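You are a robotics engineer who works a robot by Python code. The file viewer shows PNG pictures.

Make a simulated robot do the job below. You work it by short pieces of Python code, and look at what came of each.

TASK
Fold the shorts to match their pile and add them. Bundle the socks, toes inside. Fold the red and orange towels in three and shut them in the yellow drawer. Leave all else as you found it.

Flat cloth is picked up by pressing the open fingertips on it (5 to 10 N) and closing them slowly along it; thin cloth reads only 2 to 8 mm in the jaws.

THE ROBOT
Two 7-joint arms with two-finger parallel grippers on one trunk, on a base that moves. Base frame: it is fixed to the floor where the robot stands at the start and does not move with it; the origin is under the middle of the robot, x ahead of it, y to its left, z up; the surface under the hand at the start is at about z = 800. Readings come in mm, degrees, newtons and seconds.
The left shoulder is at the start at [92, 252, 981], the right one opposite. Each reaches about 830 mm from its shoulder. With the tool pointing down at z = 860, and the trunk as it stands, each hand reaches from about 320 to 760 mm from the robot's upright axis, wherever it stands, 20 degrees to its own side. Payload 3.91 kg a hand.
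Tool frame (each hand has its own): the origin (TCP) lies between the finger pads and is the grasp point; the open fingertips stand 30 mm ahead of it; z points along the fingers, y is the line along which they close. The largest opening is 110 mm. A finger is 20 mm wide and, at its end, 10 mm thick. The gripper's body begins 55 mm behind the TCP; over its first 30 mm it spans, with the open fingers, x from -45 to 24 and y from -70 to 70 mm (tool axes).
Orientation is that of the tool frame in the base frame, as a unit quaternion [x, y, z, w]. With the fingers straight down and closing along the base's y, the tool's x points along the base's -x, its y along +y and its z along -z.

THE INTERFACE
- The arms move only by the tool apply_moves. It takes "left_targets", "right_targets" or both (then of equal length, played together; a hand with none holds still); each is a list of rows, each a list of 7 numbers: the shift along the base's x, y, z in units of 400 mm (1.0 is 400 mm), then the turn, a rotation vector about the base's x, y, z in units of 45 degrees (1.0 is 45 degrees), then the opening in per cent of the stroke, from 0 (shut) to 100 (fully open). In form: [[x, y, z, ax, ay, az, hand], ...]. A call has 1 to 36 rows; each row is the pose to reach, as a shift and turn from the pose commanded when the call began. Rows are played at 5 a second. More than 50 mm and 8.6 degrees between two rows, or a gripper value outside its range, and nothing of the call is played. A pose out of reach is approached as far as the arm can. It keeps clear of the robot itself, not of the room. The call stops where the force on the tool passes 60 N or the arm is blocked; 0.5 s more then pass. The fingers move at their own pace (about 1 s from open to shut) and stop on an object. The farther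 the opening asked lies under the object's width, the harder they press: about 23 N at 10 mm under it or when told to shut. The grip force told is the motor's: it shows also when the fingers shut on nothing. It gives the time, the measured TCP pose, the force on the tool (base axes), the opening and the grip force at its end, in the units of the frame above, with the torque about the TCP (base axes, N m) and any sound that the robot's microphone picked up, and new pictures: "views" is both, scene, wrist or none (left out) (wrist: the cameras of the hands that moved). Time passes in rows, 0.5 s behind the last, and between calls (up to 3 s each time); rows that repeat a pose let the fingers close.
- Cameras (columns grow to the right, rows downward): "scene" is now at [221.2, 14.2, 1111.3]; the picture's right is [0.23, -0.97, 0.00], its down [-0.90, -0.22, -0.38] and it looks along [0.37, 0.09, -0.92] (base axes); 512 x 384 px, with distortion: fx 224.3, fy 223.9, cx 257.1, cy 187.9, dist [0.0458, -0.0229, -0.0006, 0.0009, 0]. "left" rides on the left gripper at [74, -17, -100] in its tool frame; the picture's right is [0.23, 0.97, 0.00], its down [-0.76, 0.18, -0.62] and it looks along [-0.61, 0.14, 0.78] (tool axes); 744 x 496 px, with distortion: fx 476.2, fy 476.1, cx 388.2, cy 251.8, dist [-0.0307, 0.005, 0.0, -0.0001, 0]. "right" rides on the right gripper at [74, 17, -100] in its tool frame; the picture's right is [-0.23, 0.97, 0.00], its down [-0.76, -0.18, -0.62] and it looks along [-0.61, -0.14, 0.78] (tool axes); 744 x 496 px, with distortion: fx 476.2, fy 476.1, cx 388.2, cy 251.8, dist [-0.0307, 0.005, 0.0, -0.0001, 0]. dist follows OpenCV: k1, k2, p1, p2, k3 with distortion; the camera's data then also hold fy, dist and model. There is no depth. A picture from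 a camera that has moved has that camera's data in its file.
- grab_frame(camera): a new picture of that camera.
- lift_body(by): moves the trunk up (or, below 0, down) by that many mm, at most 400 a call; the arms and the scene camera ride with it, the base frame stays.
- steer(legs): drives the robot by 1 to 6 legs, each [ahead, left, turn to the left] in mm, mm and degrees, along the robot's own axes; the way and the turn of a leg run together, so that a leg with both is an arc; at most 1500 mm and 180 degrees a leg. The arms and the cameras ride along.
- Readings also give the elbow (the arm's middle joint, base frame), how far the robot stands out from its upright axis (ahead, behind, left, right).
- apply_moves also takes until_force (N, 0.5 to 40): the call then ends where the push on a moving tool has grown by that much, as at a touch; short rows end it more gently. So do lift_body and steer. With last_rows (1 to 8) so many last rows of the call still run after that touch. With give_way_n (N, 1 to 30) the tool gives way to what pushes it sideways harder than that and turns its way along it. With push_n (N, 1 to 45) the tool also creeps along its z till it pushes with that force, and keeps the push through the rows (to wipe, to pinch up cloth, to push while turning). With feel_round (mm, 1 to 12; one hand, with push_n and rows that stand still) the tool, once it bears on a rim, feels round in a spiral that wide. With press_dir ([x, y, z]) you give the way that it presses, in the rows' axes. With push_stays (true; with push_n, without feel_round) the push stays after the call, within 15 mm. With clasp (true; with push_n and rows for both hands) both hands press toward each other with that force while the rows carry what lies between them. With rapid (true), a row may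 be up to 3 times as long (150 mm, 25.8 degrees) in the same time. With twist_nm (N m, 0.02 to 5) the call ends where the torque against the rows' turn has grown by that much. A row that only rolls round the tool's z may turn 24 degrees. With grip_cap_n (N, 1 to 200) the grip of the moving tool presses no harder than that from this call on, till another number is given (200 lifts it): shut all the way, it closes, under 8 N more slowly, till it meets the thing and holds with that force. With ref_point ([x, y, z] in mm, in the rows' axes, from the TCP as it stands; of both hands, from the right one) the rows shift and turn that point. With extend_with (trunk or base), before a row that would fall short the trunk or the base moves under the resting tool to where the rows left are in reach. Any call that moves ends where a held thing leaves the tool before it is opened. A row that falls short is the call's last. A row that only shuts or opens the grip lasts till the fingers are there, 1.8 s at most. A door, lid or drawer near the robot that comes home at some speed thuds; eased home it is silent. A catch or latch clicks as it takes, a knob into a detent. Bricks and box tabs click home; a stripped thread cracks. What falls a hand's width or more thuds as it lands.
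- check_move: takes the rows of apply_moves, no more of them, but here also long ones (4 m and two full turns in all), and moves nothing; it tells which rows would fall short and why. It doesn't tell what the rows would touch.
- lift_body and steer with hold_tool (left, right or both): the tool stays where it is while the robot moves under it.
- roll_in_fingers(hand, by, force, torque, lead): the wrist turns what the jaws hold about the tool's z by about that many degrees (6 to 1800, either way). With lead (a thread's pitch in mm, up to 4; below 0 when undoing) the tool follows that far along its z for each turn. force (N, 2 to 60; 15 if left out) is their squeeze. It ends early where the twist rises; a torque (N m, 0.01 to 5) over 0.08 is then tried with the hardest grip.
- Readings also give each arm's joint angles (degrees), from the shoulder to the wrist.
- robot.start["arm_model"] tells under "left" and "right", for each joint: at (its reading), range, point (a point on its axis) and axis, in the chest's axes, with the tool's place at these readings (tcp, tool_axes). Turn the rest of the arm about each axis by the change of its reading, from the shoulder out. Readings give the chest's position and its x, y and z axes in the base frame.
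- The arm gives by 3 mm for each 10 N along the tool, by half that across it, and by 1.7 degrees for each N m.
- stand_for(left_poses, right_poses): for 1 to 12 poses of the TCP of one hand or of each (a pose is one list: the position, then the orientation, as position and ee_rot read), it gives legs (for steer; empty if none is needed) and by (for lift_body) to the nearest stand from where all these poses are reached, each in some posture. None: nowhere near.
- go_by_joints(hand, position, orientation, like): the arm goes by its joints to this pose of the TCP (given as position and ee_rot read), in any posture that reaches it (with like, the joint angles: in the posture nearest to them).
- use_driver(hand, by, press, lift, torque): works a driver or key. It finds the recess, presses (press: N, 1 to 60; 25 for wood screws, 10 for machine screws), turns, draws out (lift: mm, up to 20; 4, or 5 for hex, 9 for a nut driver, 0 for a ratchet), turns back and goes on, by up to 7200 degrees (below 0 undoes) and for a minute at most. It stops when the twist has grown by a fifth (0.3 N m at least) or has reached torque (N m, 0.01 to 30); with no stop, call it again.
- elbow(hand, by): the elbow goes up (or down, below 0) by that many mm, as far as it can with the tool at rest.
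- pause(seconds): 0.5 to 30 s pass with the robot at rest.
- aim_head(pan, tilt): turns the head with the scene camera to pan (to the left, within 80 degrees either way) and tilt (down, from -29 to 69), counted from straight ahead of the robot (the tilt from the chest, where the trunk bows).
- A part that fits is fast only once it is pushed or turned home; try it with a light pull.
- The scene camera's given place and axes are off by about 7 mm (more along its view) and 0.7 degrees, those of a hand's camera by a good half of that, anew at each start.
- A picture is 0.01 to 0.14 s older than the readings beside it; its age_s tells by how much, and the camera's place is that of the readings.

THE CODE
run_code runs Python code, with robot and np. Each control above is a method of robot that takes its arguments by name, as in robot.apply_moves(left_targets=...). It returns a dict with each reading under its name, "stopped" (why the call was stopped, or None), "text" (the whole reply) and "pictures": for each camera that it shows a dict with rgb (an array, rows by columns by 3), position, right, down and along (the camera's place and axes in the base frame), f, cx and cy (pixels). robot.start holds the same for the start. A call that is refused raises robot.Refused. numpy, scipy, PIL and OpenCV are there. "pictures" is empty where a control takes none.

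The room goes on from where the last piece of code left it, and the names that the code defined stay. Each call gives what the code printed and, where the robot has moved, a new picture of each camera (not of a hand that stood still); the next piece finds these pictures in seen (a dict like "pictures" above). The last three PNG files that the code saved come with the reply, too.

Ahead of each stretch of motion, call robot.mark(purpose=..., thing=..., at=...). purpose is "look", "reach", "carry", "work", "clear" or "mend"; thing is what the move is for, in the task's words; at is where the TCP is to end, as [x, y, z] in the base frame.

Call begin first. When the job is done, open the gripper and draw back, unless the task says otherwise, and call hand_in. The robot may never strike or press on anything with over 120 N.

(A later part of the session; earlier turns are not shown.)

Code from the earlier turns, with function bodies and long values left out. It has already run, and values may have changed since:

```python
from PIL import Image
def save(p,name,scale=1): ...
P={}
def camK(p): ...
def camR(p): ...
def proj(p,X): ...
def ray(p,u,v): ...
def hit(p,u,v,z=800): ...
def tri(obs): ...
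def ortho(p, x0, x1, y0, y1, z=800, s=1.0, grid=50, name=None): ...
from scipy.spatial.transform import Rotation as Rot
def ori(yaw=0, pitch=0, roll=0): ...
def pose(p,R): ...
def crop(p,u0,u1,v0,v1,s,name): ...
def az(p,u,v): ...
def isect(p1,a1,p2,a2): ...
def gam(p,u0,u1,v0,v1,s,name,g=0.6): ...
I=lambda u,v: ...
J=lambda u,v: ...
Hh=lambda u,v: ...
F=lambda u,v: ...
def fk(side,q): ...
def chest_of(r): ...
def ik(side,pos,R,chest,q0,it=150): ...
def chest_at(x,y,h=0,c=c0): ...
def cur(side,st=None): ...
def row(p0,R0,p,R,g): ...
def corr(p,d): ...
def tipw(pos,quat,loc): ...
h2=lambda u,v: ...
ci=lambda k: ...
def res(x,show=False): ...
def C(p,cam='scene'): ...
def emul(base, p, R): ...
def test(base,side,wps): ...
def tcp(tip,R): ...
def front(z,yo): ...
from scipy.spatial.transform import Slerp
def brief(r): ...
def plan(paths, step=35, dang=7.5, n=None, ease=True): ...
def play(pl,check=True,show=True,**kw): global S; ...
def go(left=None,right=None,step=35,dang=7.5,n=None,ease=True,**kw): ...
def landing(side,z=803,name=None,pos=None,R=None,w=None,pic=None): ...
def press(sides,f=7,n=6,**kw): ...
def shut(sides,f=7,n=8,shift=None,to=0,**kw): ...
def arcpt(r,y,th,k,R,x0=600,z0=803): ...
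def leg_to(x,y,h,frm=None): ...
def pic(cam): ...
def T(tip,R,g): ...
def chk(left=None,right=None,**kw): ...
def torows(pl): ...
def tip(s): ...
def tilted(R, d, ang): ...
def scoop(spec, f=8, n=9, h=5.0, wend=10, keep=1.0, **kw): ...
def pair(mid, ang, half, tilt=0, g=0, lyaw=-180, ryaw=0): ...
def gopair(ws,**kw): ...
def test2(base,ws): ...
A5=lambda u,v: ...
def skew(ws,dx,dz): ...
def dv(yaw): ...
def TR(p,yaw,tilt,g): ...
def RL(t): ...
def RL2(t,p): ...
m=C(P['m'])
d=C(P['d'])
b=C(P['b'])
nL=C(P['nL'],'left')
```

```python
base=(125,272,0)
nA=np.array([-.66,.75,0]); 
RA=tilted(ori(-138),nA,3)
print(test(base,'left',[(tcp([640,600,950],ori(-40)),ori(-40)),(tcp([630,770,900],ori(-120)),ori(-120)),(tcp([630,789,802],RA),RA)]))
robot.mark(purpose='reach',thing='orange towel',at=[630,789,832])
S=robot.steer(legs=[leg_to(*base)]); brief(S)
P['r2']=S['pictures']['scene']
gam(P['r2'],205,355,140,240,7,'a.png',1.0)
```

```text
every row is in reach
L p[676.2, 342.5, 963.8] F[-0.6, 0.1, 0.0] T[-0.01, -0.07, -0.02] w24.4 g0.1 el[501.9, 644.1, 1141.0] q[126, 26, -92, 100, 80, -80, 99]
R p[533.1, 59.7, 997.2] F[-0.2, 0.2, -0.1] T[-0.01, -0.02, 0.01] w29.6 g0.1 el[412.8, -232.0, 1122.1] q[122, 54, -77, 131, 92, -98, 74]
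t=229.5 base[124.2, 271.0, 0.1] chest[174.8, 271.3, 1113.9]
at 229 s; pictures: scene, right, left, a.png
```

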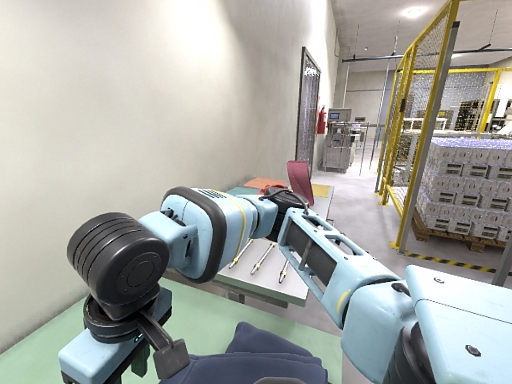

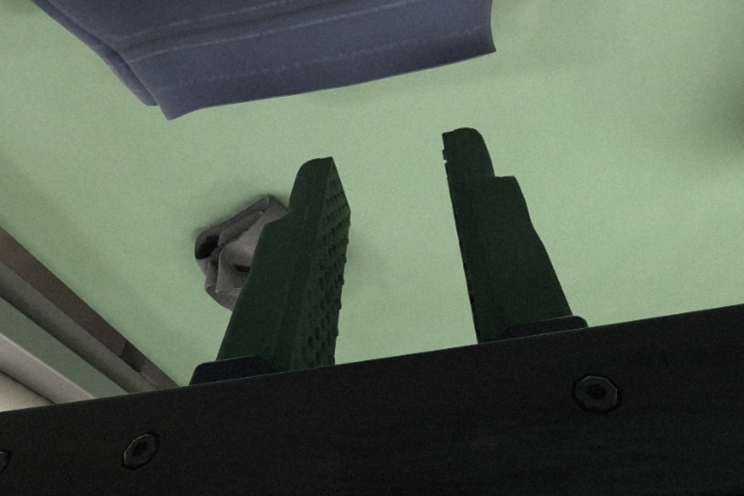

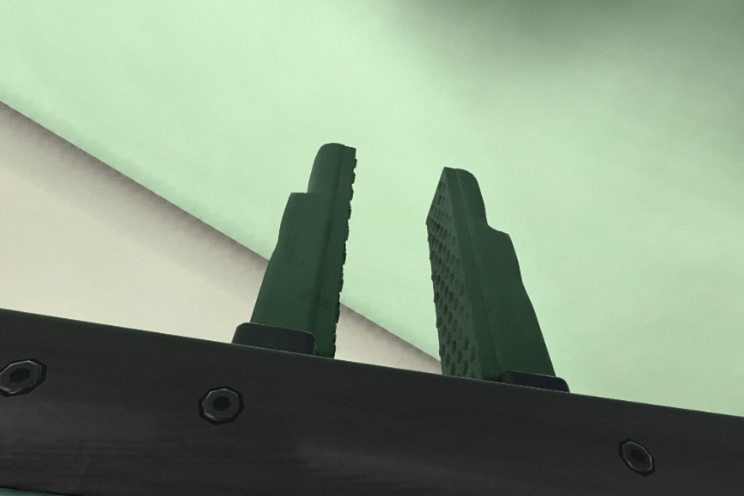

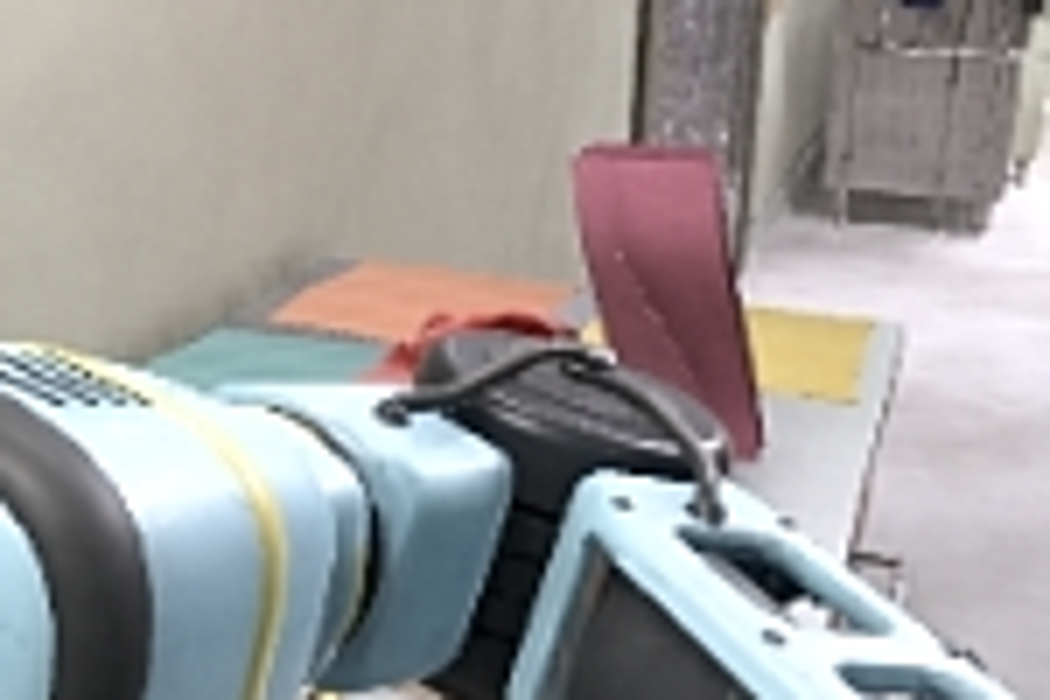

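```python
r2=C(P['r2'])
for u,v in [(257,194),(287,188),(275,186),(244,186),(256,177),(287,181)]: print(u,v,hit(r2,u,v,865).round())
robot.mark(purpose='reach',thing='orange towel',at=[630,789,832])
S=robot.aim_head(pan=22,tilt=45)
Lw=[T([680,520,940],ori(-35,8,0),32),T([660,700,920],ori(-100,0,0),38),T([640,785,880],ori(-138),40)]
print(chk(left=Lw,step=48,dang=8))
go(left=Lw,step=48,dang=8.2)
im=landing('left',803,'b.png',pos=tcp([630,789,802],RA),R=RA,w=40)
```

```text
257 194 [ 793. -999.  865.]
287 188 [  657. -1189.   865.]
275 186 [  744. -1199.   865.]
244 186 [  936. -1113.   865.]
256 177 [  952. -1360.   865.]
287 181 [  702. -1351.   865.]
every row is in reach
L p[639.9, 785.4, 909.9] F[-0.3, 0.2, 0.1] T[-0.03, -0.04, -0.01] w39.5 g0.1 el[333.7, 826.0, 1107.1] q[121, 70, -93, 83, 91, -89, -125]
R p[533.1, 59.4, 997.1] F[-0.2, 0.0, -0.3] T[0.01, -0.03, 0.02] w29.6 g0.1 el[412.1, -232.1, 1123.0] q[122, 54, -77, 131, 92, -98, 74]
left joints allow a turn about the tool's z of: [40.0, -290.0]
t=236.6 base[124.1, 271.1, 0.1] chest[174.6, 271.1, 1115.1]
at 237 s; pictures: scene, left, b.png
```

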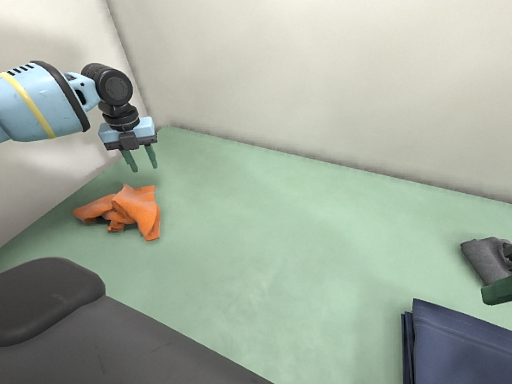

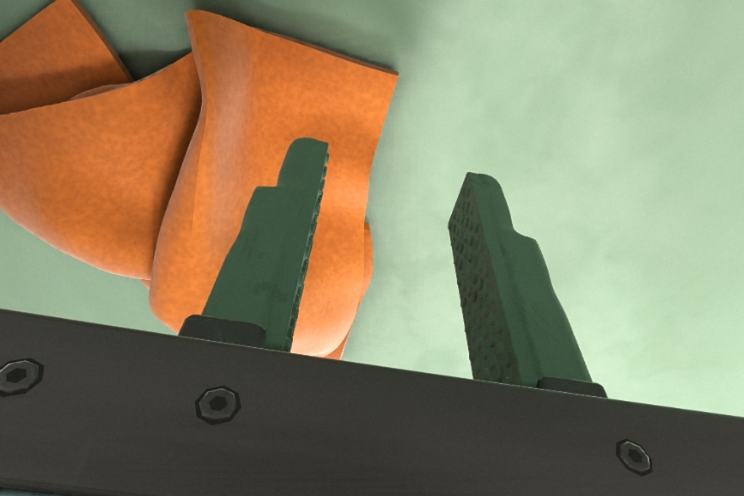

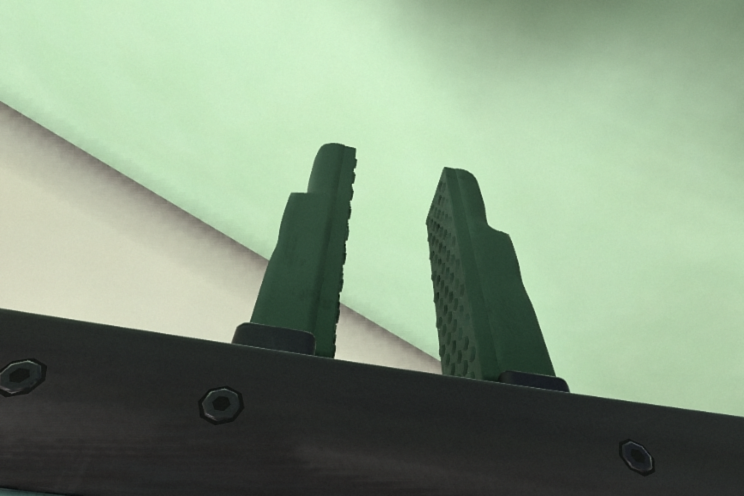

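```python
cl=C(seen['left'],'left'); sc=C(seen['scene'])
print(tri([(cl,398,74),(sc,155.5,186)]), hit(cl,398,74,805))
for u,v,z in [(383,120,806),(372,170,812),(300,42,805),(240,25,808)]: print(hit(cl,u,v,z).round(1))
print('B',tri([(sc,159.5,237.5),(C(P['m']),138.1,217.5)]))
A=hit(cl,398,74,805); e=hit(cl,376,150,809)-A; e[2]=0; e/=np.linalg.norm(e); nA=np.array([e[1],-e[0],0]); print(e,nA)
tA=A+e*15+nA*11; tA[2]=803
RA=tilted(ori(np.degrees(np.arctan2(e[1],e[0]))),nA,3)
print(tA,np.degrees(np.arctan2(e[1],e[0])))
im=landing('left',805,'b.png',pos=tcp(tA,RA),R=RA,w=36)
```

```text
(array([648.5, 789.4, 800.4]), [[8.8, 0.0], [-1.3, 0.5]]) [646.3 792.8 805. ]
[629.6 780.3 806. ]
[613.  765.7 812. ]
[621.4 826.  805. ]
[607.5 844.8 808. ]
B (array([511.9, 657.6, 797.3]), [[0.0, -0.1], [0.0, 0.1]])
[-0.8 -0.6  0. ] [-0.6  0.8  0. ]
[627.7 792.1 803. ] -141.72421890726295
at 237 s; pictures: b.png
```

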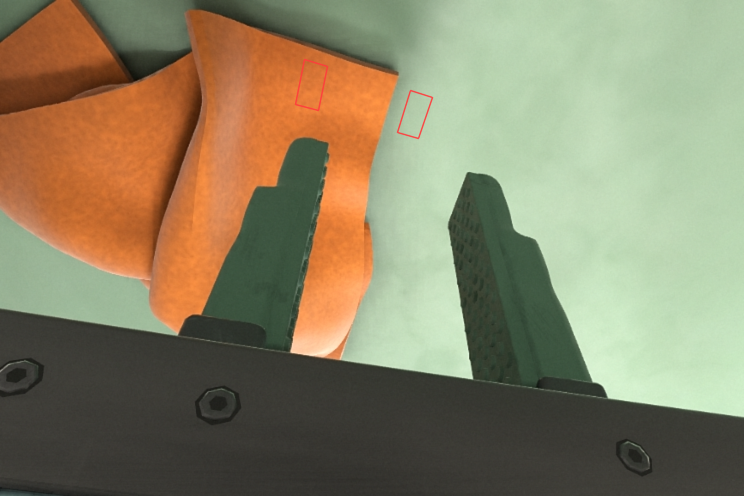

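```python
t=tA.copy(); t[2]=810
robot.mark(purpose='reach',thing='orange towel',at=[float(x) for x in tcp(tA,RA)])
go(left=[T(t,RA,36)],step=30,show=False)
press(['left'],f=7,n=5,show=False); print(tip('left'),S['left_force'] if 'left_force' in S else '')
scoop({'left':nA},f=7,h=2.5,wend=7)
print(tip('left'))
```

```text
[627.8 792.  802.6] 
L p[621.8, 799.4, 832.9] F[0.0, -0.7, 7.9] T[-0.05, 0.0, -0.01] w4.4 g23.3 el[340.0, 821.8, 1089.8] q[116, 69, -100, 83, 85, -83, -127]
R p[532.8, 59.1, 997.4] F[-0.4, -0.1, -0.1] T[0.02, -0.05, 0.01] w29.6 g0.0 el[413.0, -231.2, 1122.0] q[122, 54, -77, 131, 92, -98, 74]
left joints allow a turn about the tool's z of: [40.0, -300.0]
t=241.5 base[124.1, 271.1, 0.1] chest[174.4, 270.7, 1113.6]
[619.3 802.7 803.2]
at 242 s; pictures: scene, left
```

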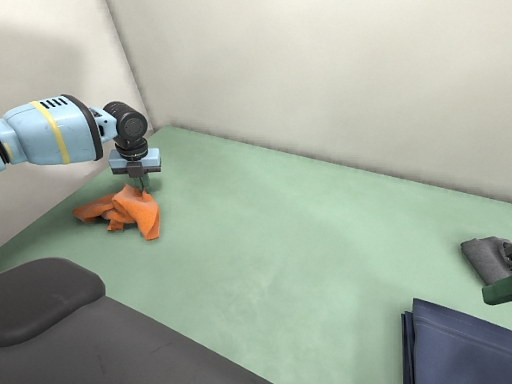

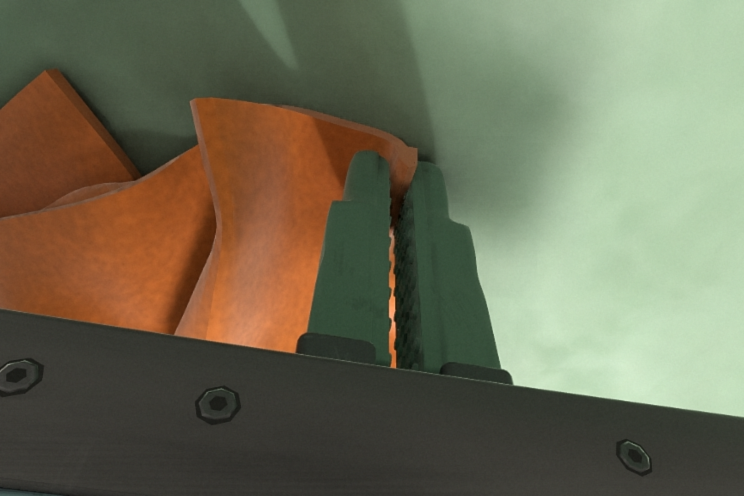

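```python
t0=tip('left')
def RLh(yaw,lean,pitch=0): return tilted(ori(yaw,pitch),dv(yaw)*0+np.array([-np.cos(np.radians(yaw)),-np.sin(np.radians(yaw)),0]),lean)
for zt in (1200,1240,1270):
    Lw=[T(t0+[0,-5,60],ori(-140),0),T([620,750,1020],RLh(-122,18),0),T([630,660,zt-70],RLh(-105,38),0),T([640,570,zt],RLh(-90,50),0)]
    print(zt,chk(left=Lw,step=45,dang=8))
```

```text
1200 left hand would fall short: row 12, 13 (row 12: joint 1, 6 at its end (1 is at the shoulder); short by 31.0 mm and 5.0 degrees; the last pose is in reach with the trunk moved by 50.0 mm; with extend_with the robot looks 
1240 left hand would fall short: row 12, 13, 14 (row 12: joint 1, 6 at its end (1 is at the shoulder); short by 40.0 mm and 7.0 degrees; the last pose is in reach with the trunk moved by 50.0 mm; with extend_with the robot lo
1270 left hand would fall short: row 12, 13, 14, 15 (row 12: joint 1, 6 at its end (1 is at the shoulder); short by 34.0 mm and 5.0 degrees; the last pose is in reach with the trunk moved by 50.0 mm; with extend_with the robo
at 242 s; pictures: scene
```

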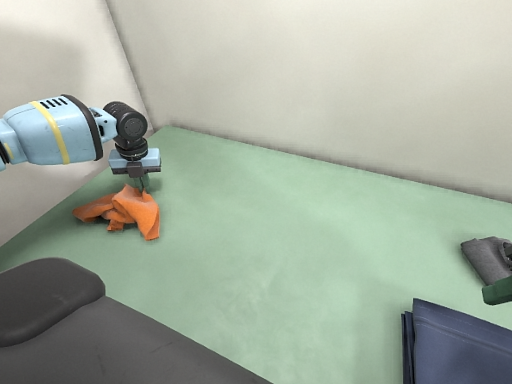

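```python
for (x,y,zt,yaw,lean,pit) in [(680,570,1250,-90,50,20),(700,570,1250,-90,45,30),(700,600,1250,-120,55,10),(720,600,1250,-120,55,0),(720,600,1260,-135,60,0),(700,600,1260,-110,50,20),(700,560,1260,-110,50,20)]:
    Rf=RLh(yaw,lean,pit); sl=Slerp([0,1],Rot.concatenate([ori(-140),Rf]))
    Lw=[T(t0+[0,-5,60],ori(-140),0),T([640,755,1020],sl(.4),0),T([(x+650)/2,(y+755)/2,zt-70],sl(.8),0),T([x,y,zt],Rf,0)]
    print((x,y,zt,yaw,lean,pit),np.round(Rf.apply([0,0,1]),2),np.round(Rf.apply([-1,0,0]),2),chk(left=Lw,step=45,dang=8)[:130])
```

```text
(680, 570, 1250, -90, 50, 20) [ 0.3  0.7 -0.6] [ 0.  -0.6 -0.8] every row is in reach
(700, 570, 1250, -90, 45, 30) [ 0.5  0.6 -0.6] [ 0.  -0.7 -0.7] every row is in reach
(700, 600, 1250, -120, 55, 10) [ 0.6  0.7 -0.5] [-0.2 -0.4 -0.9] every row is in reach
(720, 600, 1250, -120, 55, 0) [ 0.4  0.7 -0.6] [-0.3 -0.5 -0.8] every row is in reach
(720, 600, 1260, -135, 60, 0) [ 0.6  0.6 -0.5] [-0.3 -0.3 -0.9] every row is in reach
(700, 600, 1260, -110, 50, 20) [ 0.6  0.6 -0.5] [-0.2 -0.5 -0.8] every row is in reach
(700, 560, 1260, -110, 50, 20) [ 0.6  0.6 -0.5] [-0.2 -0.5 -0.8] every row is in reach
at 242 s; pictures: scene
```

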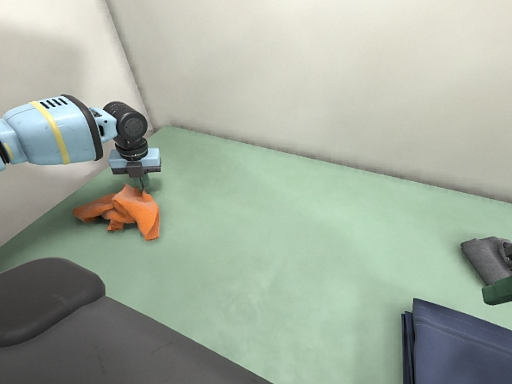

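```python
x,y,zt=690,560,1250; Rf=RLh(-110,52,12); sl=Slerp([0,1],Rot.concatenate([ori(-140),Rf]))
Lw=[T(t0+[0,-5,60],ori(-140),0),T([635,760,1020],sl(.4),0),T([(x+650)/2,(y+755)/2+15,zt-70],sl(.8),0),T([x,y,zt],Rf,0)]
robot.mark(purpose='work',thing='orange towel',at=[float(v) for v in Lw[-1][0]])
go(left=Lw,step=38,dang=7)
P['o1']=robot.grab_frame(camera='scene')['pictures']['scene']
gam(P['o1'],130,330,0,240,4,'a.png',0.9)
```

```text
L p[675.1, 539.4, 1263.7] F[-1.1, 0.3, -0.7] T[0.0, -0.06, -0.19] w4.4 g23.1 el[414.0, 655.9, 1316.1] q[165, 28, -106, 91, 73, -115, -72]
R p[532.9, 59.8, 997.3] F[-0.4, 0.5, -0.4] T[-0.06, -0.06, 0.01] w29.6 g0.0 el[413.0, -231.2, 1122.0] q[122, 54, -77, 131, 92, -98, 74]
left joints allow a turn about the tool's z of: [100.0, -240.0]
t=245.4 base[124.1, 271.1, 0.1] chest[175.0, 271.6, 1113.7]
at 245 s; pictures: scene, left, a.png
```

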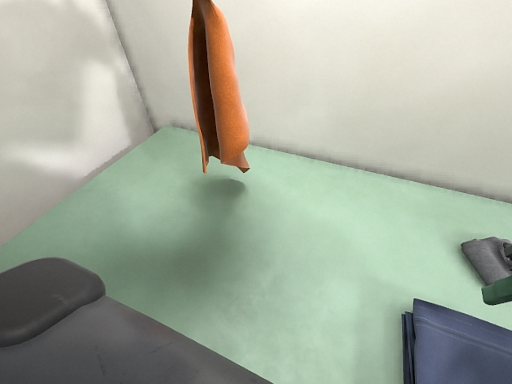

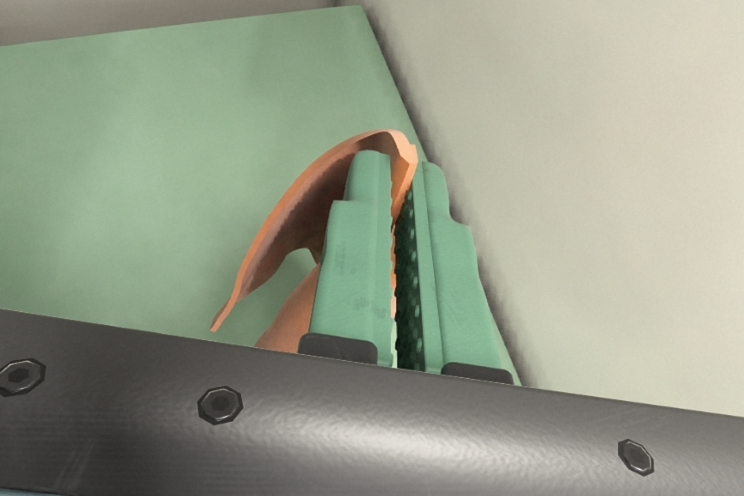

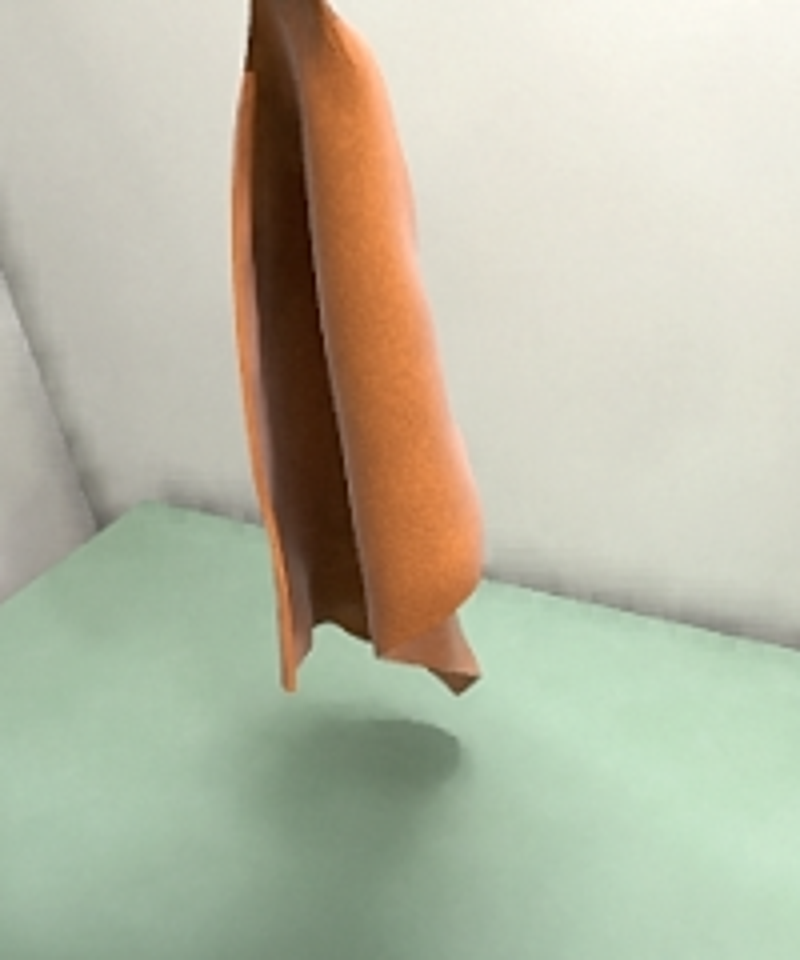

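```python
P['o1L']=robot.grab_frame(camera='left')['pictures']['left']
cl=C(P['o1L'],'left'); sc=C(P['o1'])
Cc,res=tri([(cl,213,330),(sc,130+290/4,690/4)]); print(Cc,res,np.linalg.norm(Cc-tip('left')),tip('left'))
print(tri([(cl,305,250),(sc,130+322/4,622/4)]))
for u,v in [(460,695),(480,678),(380,657),(480,560)]:
    print([hit(sc,130+u/4,v/4,z).round().tolist() for z in (830,870,910,950,990)])
print(hit(sc,130+380/4,760/4,800), sc['position'])
gam(P['o1L'],180,460,100,380,3,'b.png',0.8)
```

```text
[623.3 573.5 949. ] [[-0.8, -0.5], [0.4, -0.0]] 305.4685516260799 [ 688.8  560.3 1247.1]
(array([728.9, 625.6, 907.9]), [[1.2, 1.0], [-0.6, 0.0]])
[[777.0, 545.0, 830.0], [736.0, 525.0, 870.0], [696.0, 505.0, 910.0], [655.0, 484.0, 950.0], [614.0, 464.0, 990.0]]
[[801.0, 540.0, 830.0], [758.0, 520.0, 870.0], [715.0, 500.0, 910.0], [673.0, 480.0, 950.0], [630.0, 460.0, 990.0]]
[[794.0, 623.0, 830.0], [751.0, 596.0, 870.0], [709.0, 568.0, 910.0], [667.0, 541.0, 950.0], [625.0, 514.0, 990.0]]
[[950.0, 606.0, 830.0], [894.0, 580.0, 870.0], [838.0, 554.0, 910.0], [782.0, 529.0, 950.0], [726.0, 503.0, 990.0]]
[717.3 585.1 800. ] [ 319.4  316.5 1280.4]
at 248 s; pictures: b.png
```

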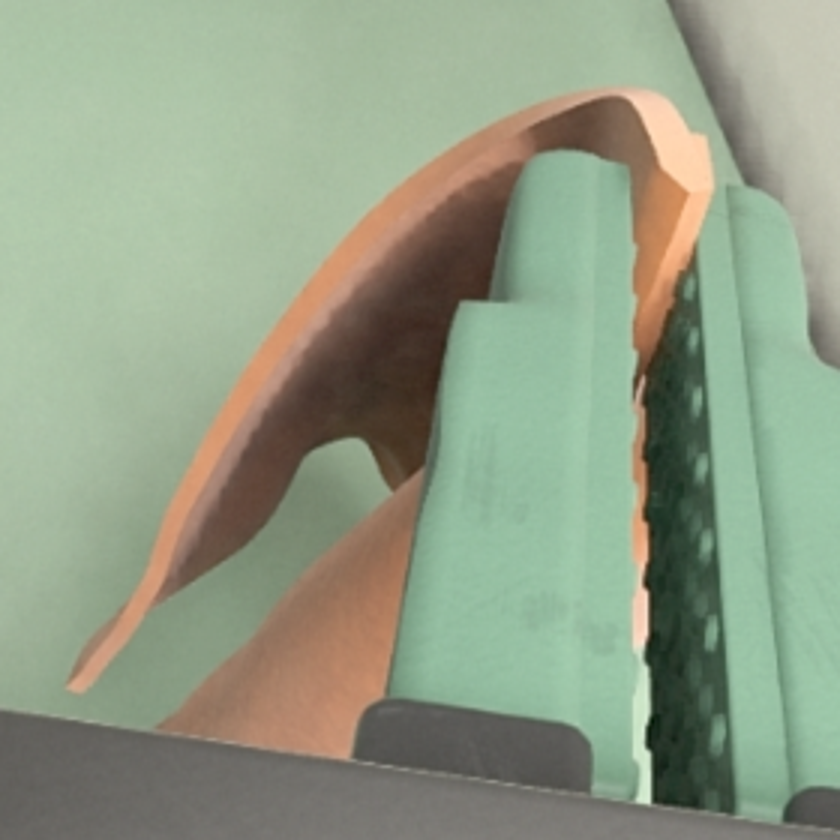

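```python
def RH(head,lean,side=1):
    # fingers lean toward compass direction head; closing level; side 1: camera underneath
    return tilted(ori(head if side==1 else head+180),[np.cos(np.radians(head)),np.sin(np.radians(head))],lean)
Rf=RH(72,66); sl=Slerp([0,1],Rot.concatenate([cur('right')[1],Rf]))
Rw=[T([620,200,975],sl(.5),40),T([700,370,975],Rf,50)]
print(chk(right=Rw,step=45,dang=8))
for h in (60,75,90): print(h,chk(right=Rw+[T([745,530,965],RH(h,66),50)],step=45,dang=8)[:150])
robot.mark(purpose='reach',thing='orange towel',at=[float(v) for v in Rw[-1][0]])
go(right=Rw,step=45,dang=8)
```

```text
every row is in reach
60 every row is in reach
75 every row is in reach
90 every row is in reach
L p[675.2, 539.5, 1263.3] F[-1.5, 0.3, -0.9] T[0.02, -0.1, -0.23] w4.4 g23.6 el[414.0, 655.9, 1315.0] q[165, 28, -106, 91, 73, -115, -72]
R p[691.6, 344.0, 987.8] F[-0.1, -0.1, -0.5] T[0.02, -0.01, 0.02] w48.7 g0.1 el[497.9, -93.0, 1026.0] q[104, 25, -76, 96, 83, -33, -7]
right joints allow a turn about the tool's z of: [200.0, -160.0]
t=254.7 base[124.1, 271.1, 0.1] chest[174.8, 271.1, 1113.1]
at 255 s; pictures: scene, right
```

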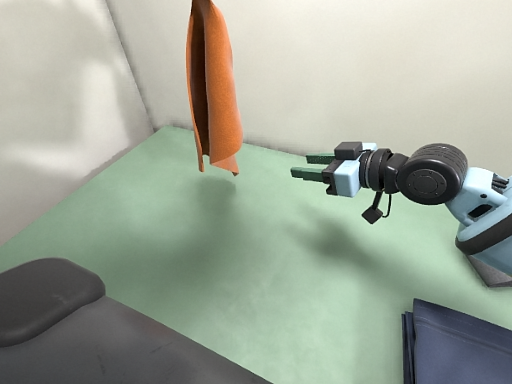

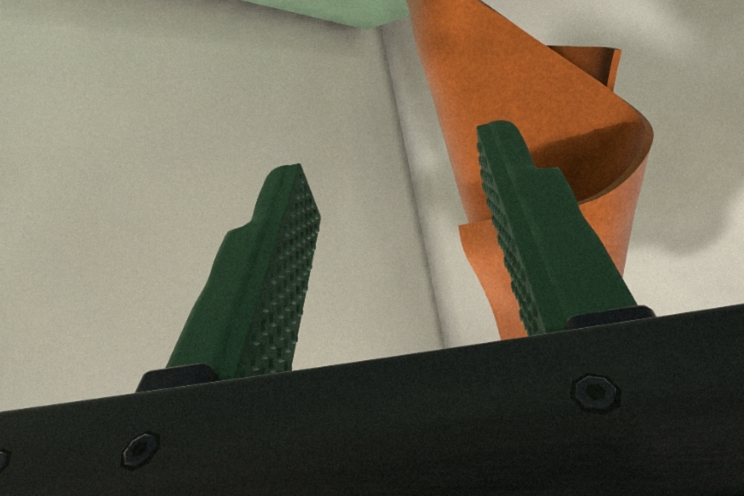

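```python
P['o2R']=robot.grab_frame(camera='right')['pictures']['right']; P['o2']=robot.grab_frame(camera='scene')['pictures']['scene']
im=P['o2R']['rgb'].astype(float); im=(255*(im/255)**.7).astype(np.uint8)
Image.fromarray(im[0:360,380:700][::-1,::-1]).resize((960,1080),Image.BICUBIC).save('a.png')
gam(P['o2'],170,270,60,200,7,'b.png',0.9)
gam(P['o2R'],0,744,0,496,1,'c.png',0.7)
```

```text
at 255 s; pictures: a.png, b.png, c.png
```

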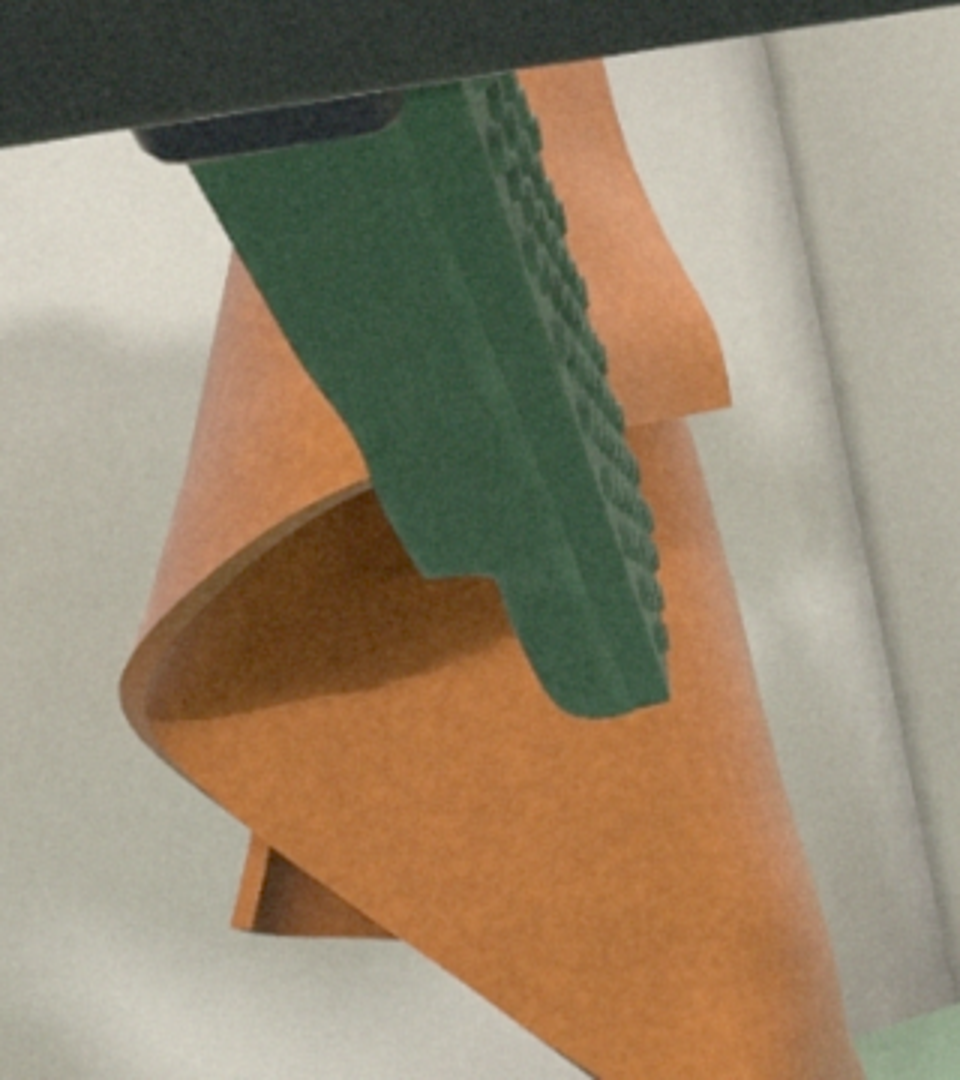

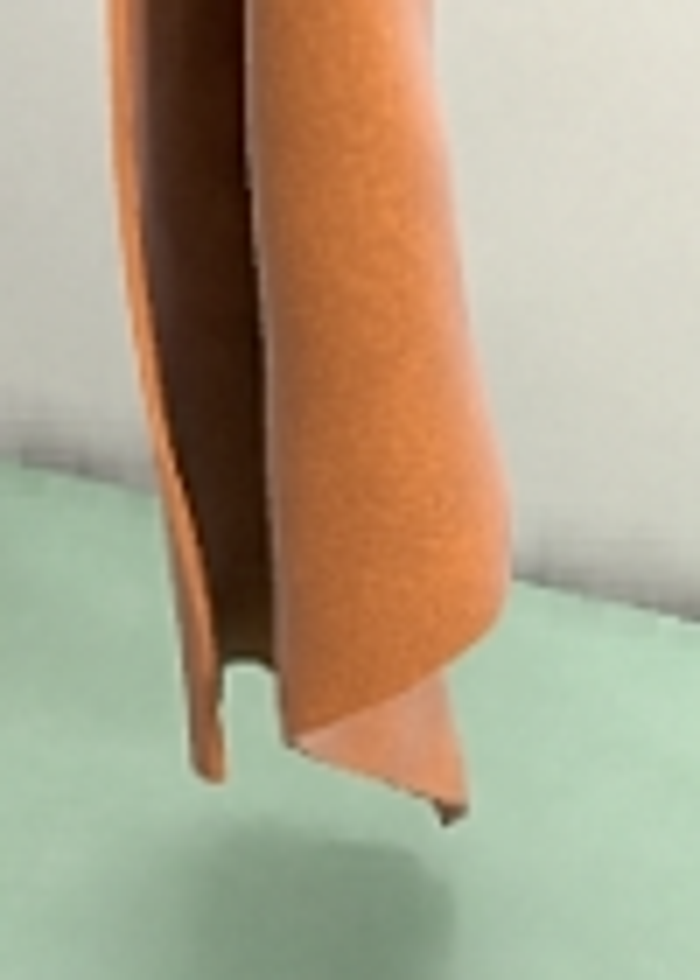

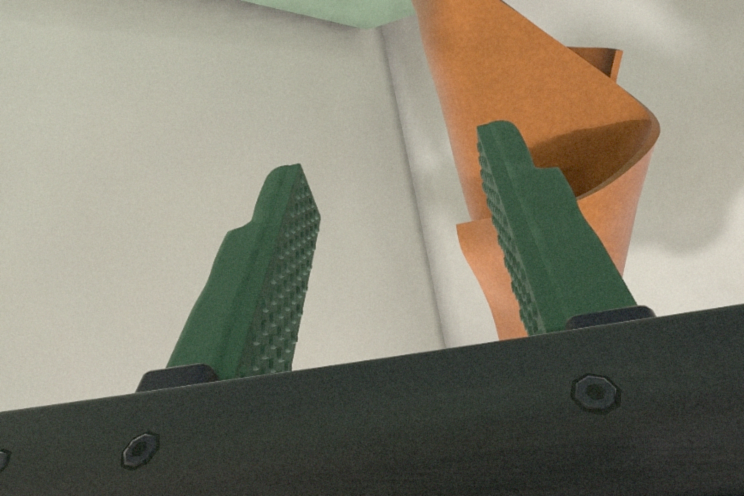

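```python
cr=C(P['o2R'],'right'); sc=C(P['o2'])
print('C',tri([(cr,622,50),(sc,170+208/7,60+780/7)]))
print('nose',tri([(cr,659,130),(sc,170+290/7,60+740/7)]))
o=np.array(cr['position']); 
for (u,v) in [(456.5,224.5),(490,218),(578,198),(620,172)]:
    w=ray(cr,u,v); print((u,v))
    for t in range(210,300,12):
        X=o+w*t; print('  ',X.round(),round(np.linalg.norm(X-tip('left'))),((proj(sc,X)[0]-[170,60])*7).round())
```

```text
C (array([626.4, 584.5, 943.7]), [[-1.5, 2.0], [-0.1, 0.6]])
nose (array([612.6, 537.6, 989.6]), [[2.1, -2.5], [0.2, -0.8]])
(456.5, 224.5)
   [ 704.  435. 1007.] 271 [733. 596.]
   [ 708.  446. 1009.] 264 [703. 575.]
   [ 711.  458. 1012.] 257 [672. 554.]
   [ 714.  469. 1014.] 251 [643. 534.]
   [ 718.  480. 1017.] 245 [613. 514.]
   [ 721.  491. 1019.] 240 [584. 494.]
   [ 725.  503. 1022.] 235 [556. 474.]
   [ 728.  514. 1024.] 231 [528. 455.]
(490, 218)
   [ 690.  439. 1007.] 269 [706. 619.]
   [ 693.  450. 1009.] 262 [673. 599.]
   [ 695.  462. 1012.] 255 [641. 579.]
   [ 698.  473. 1014.] 249 [609. 559.]
   [ 701.  485. 1017.] 243 [578. 540.]
   [ 703.  496. 1019.] 237 [547. 521.]
   [ 706.  508. 1021.] 232 [516. 502.]
   [ 708.  519. 1024.] 227 [486. 483.]
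(578, 198)
   [ 654.  444. 1004.] 271 [644. 690.]
   [ 655.  456. 1006.] 264 [607. 673.]
   [ 655.  468. 1009.] 258 [570. 656.]
   [ 656.  480. 1011.] 251 [533. 639.]
   [ 656.  491. 1013.] 246 [497. 622.]
   [ 657.  503. 1015.] 240 [460. 605.]
   [ 658.  515. 1018.] 235 [424. 588.]
   [ 658.  527. 1020.] 231 [389. 572.]
(620, 172)
   [638. 446. 996.] 280 [617. 744.]
   [638. 458. 998.] 274 [578. 730.]
   [ 637.  469. 1000.] 268 [539. 715.]
   [ 637.  481. 1002.] 263 [500. 701.]
   [ 636.  493. 1003.] 258 [462. 687.]
   [ 636.  505. 1005.] 253 [424. 673.]
   [ 635.  517. 1007.] 249 [386. 658.]
   [ 635.  529. 1009.] 246 [348. 644.]
at 255 s; pictures: none, as the robot has not moved
```

```python
R0=cur('left')[1]; t0=tip('left')
def rz(a): return Rot.from_euler('z',a,degrees=True)
Lw=[T(t0+np.array([22,0,-10])*k,rz(-122*k)*R0,0) for k in (.33,.66,1)]
print(chk(left=Lw,step=40,dang=7))
robot.mark(purpose='work',thing='orange towel',at=[float(v) for v in Lw[-1][0]])
go(left=Lw,step=40,dang=7)
P['o3R']=robot.grab_frame(camera='right')['pictures']['right']; P['o3']=robot.grab_frame(camera='scene')['pictures']['scene']
gam(P['o3'],170,290,60,200,7,'b.png',0.9)
gam(P['o3R'],0,744,0,496,1,'c.png',0.7)
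```

```text
left hand would fall short: row 17, 18, 19, 20 (row 17: joint 7 at its end (1 is at the shoulder); short by 4.0 mm and 8.0 degrees; another posture of the arm reaches the last pose; with extend_with the robot looks for a
Traceback (most recent call last):
  File "code106", line 6, in <module>
    go(left=Lw,step=40,dang=7)
    ~~^^^^^^^^^^^^^^^^^^^^^^^^
  File "code24", line 51, in go
    return play(plan({s:w for s,w in(('left',left),('right',right)) if w},step,dang,n,ease),**kw)
  File "code24", line 43, in play
    if 'fall short' in t: raise RuntimeError(t)
                          ^^^^^^^^^^^^^^^^^^^^^
RuntimeError: left hand would fall short: row 17, 18, 19, 20 (row 17: joint 7 at its end (1 is at the shoulder); short by 4.0 mm and 8.0 degrees; another posture of the arm reaches the last pose; with extend_with the robot looks for a place from which the rows are in reach)
at 255 s; pictures: scene
```

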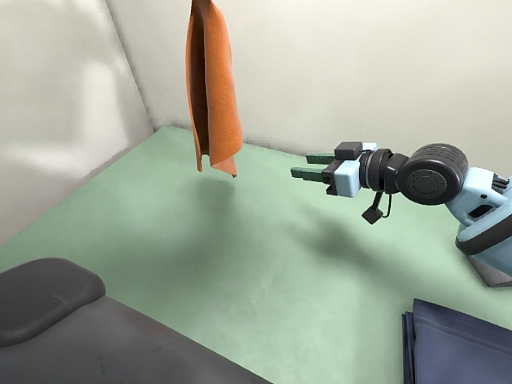

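```python
for ang,dd in [(-105,[0,-30,-10]),(-100,[0,-30,-10]),(-97,[0,-30,-10]),(-105,[-20,-50,-10])]:
    Lw=[T(t0+np.array(dd)*k,rz(ang*k)*R0,0) for k in (.33,.66,1)]
    print(ang,dd,chk(left=Lw,step=40,dang=7)[:120])
```

```text
-105 [0, -30, -10] every row is in reach
-100 [0, -30, -10] every row is in reach
-97 [0, -30, -10] every row is in reach
-105 [-20, -50, -10] every row is in reach
at 255 s; pictures: scene
```

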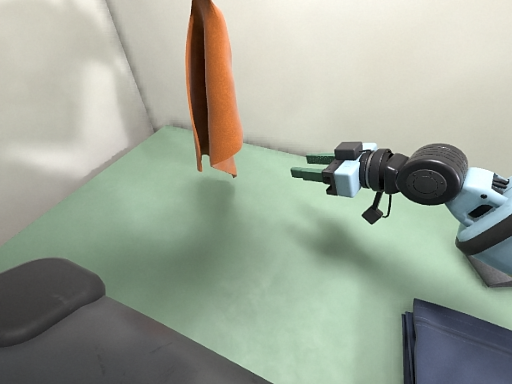

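```python
ang,dd=-105,[0,-30,-10]
Lw=[T(t0+np.array(dd)*k,rz(ang*k)*R0,0) for k in (.33,.66,1)]
robot.mark(purpose='work',thing='orange towel',at=[float(v) for v in Lw[-1][0]])
go(left=Lw,step=40,dang=6.5)
P['o3']=robot.grab_frame(camera='scene')['pictures']['scene'];P['o3R']=robot.grab_frame(camera='right')['pictures']['right']; 
gam(P['o3'],170,290,60,200,7,'b.png',0.9)
gam(P['o3R'],0,744,0,496,1,'c.png',0.7)
```

```text
L p[672.1, 549.2, 1253.8] F[-1.6, -0.5, 0.2] T[0.09, -0.05, 0.22] w4.2 g23.0 el[415.0, 772.0, 1109.8] q[114, 51, -32, 97, 94, -87, -173]
R p[691.5, 343.9, 987.7] F[0.0, -0.4, -0.3] T[0.02, 0.01, 0.04] w48.7 g0.0 el[496.9, -93.0, 1028.0] q[104, 25, -76, 96, 83, -33, -7]
left joints allow a turn about the tool's z of: [0.0, -340.0]
t=260.6 base[124.1, 271.1, 0.1] chest[174.7, 271.2, 1115.4]
at 261 s; pictures: scene, left, b.png, c.png
```

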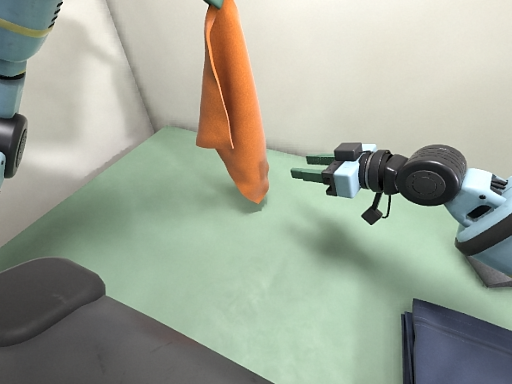

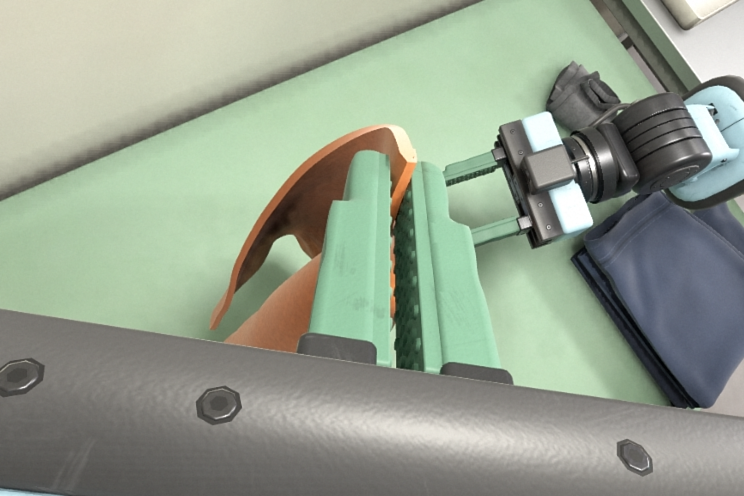

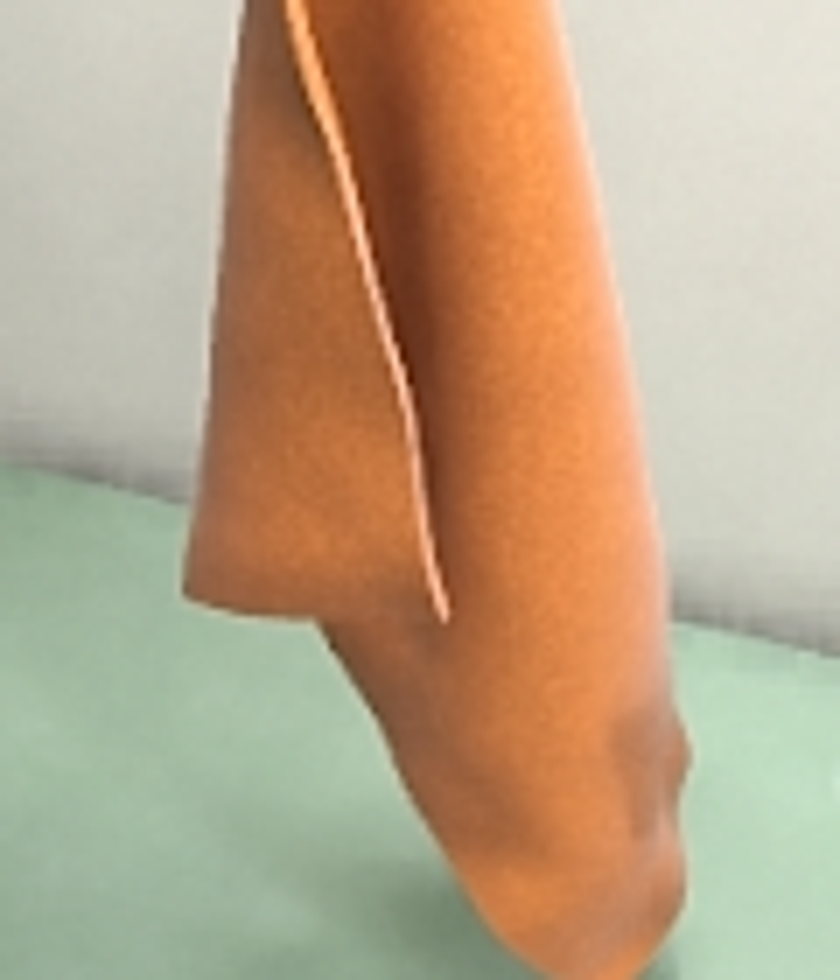

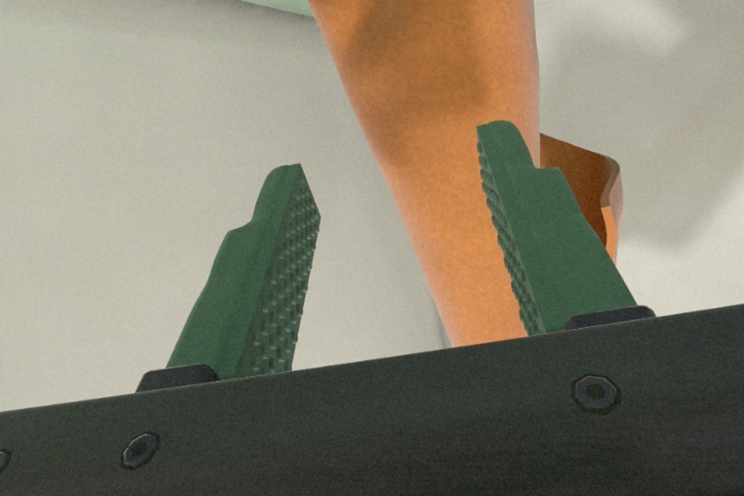

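```python
cr=C(P['o3R'],'right'); sc=C(P['o3'])
B,res=tri([(cr,606.5,208),(sc,170+446/7,60+622/7)]); print(B,res,np.linalg.norm(B-tip('left')))
print('up',tri([(cr,613,255),(sc,170+420/7,60+500/7)]))
print('mid',tri([(cr,618,190),(sc,170+300/7,60+620/7)]))
print('nose',tri([(cr,617,162),(sc,170+186/7,60+596/7)]))
w=ray(cr,539,190); print('bulge dir',np.degrees(np.arctan2(w[1],w[0])), np.array(cr['position']))
print([(np.array(cr['position'])+w*t).round() for t in (220,240,260,280)])
w=ray(cr,606.5,208); print('B dir',np.degrees(np.arctan2(w[1],w[0])))
im=P['o3R']['rgb'].astype(float); im=(255*(im/255)**.7).astype(np.uint8)
Image.fromarray(im[100:300,500:660][::-1,::-1]).resize((800,1000),Image.BICUBIC).save('a.png')
```

```text
[ 643.5  500.8 1021.6] [[0.8, -1.0], [0.1, -0.3]] 222.54755408829288
up (array([ 645.3,  509.1, 1053.3]), [[-4.1, 5.5], [-0.8, 1.7]])
mid (array([ 634.5,  542.5, 1019.3]), [[3.5, -4.2], [0.5, -1.4]])
nose (array([ 635. ,  584.4, 1011.6]), [[-0.9, 1.2], [-0.1, 0.4]])
bulge dir 83.30390145043717 [645.1 238.4 963.4]
[array([ 670.,  454., 1000.]), array([ 673.,  473., 1003.]), array([ 675.,  493., 1007.]), array([ 677.,  513., 1010.])]
B dir 90.25063405442683
at 261 s; pictures: a.png
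```

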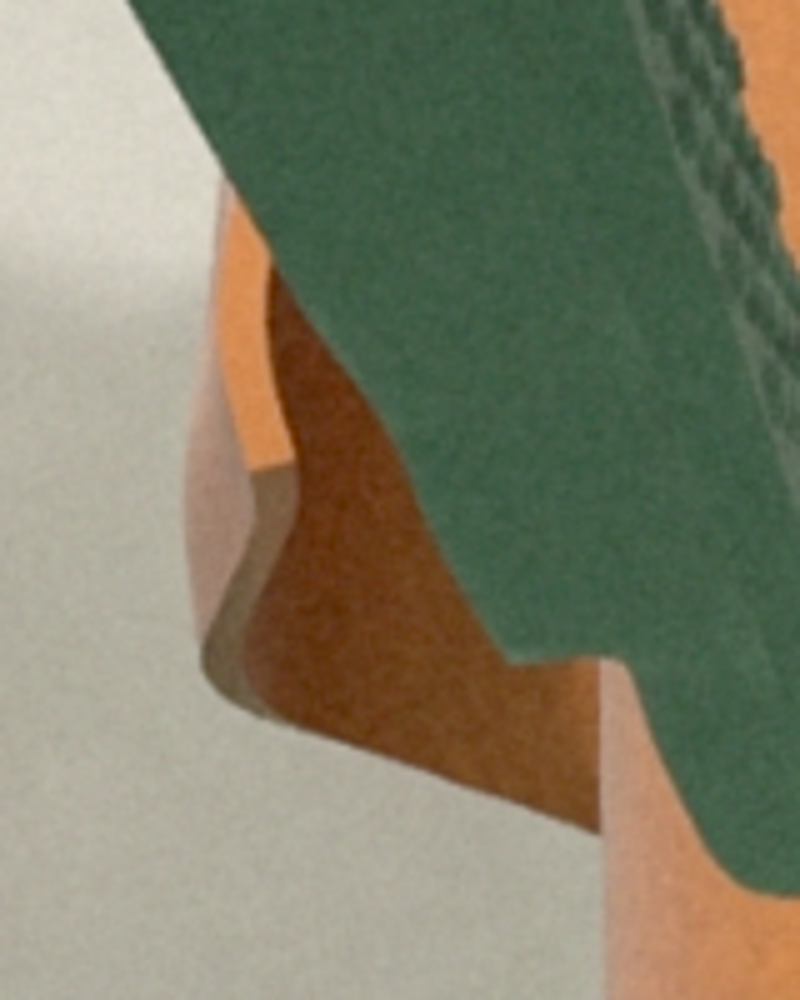

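```python
Rb=RH(95,82)
Rw=[T([655,430,1025],RH(90,78),36),T([644,485,1039],Rb,30),T([641,524,1037],Rb,30)]
print(chk(right=Rw,step=30,dang=7))
robot.mark(purpose='reach',thing='orange towel',at=[float(v) for v in Rw[-1][0]])
go(right=Rw,step=30,dang=7)
gam(robot.grab_frame(camera='scene')['pictures']['scene'],180,320,80,200,6,'b.png',0.9)
```

```text
every row is in reach
L p[672.3, 549.0, 1253.7] F[-1.1, -0.5, 0.2] T[0.1, -0.01, 0.19] w4.2 g22.9 el[415.0, 772.1, 1109.1] q[114, 51, -32, 97, 94, -87, -173]
R p[643.9, 494.2, 1040.6] F[0.0, -0.2, -0.7] T[0.03, 0.03, 0.01] w30.4 g0.0 el[503.9, 52.8, 988.0] q[96, -1, -62, 73, 112, -41, -51]
right joints allow a turn about the tool's z of: [250.0, -120.0]
t=265.8 base[124.1, 271.1, 0.1] chest[174.9, 271.2, 1114.6]
at 266 s; pictures: scene, right, b.png
```

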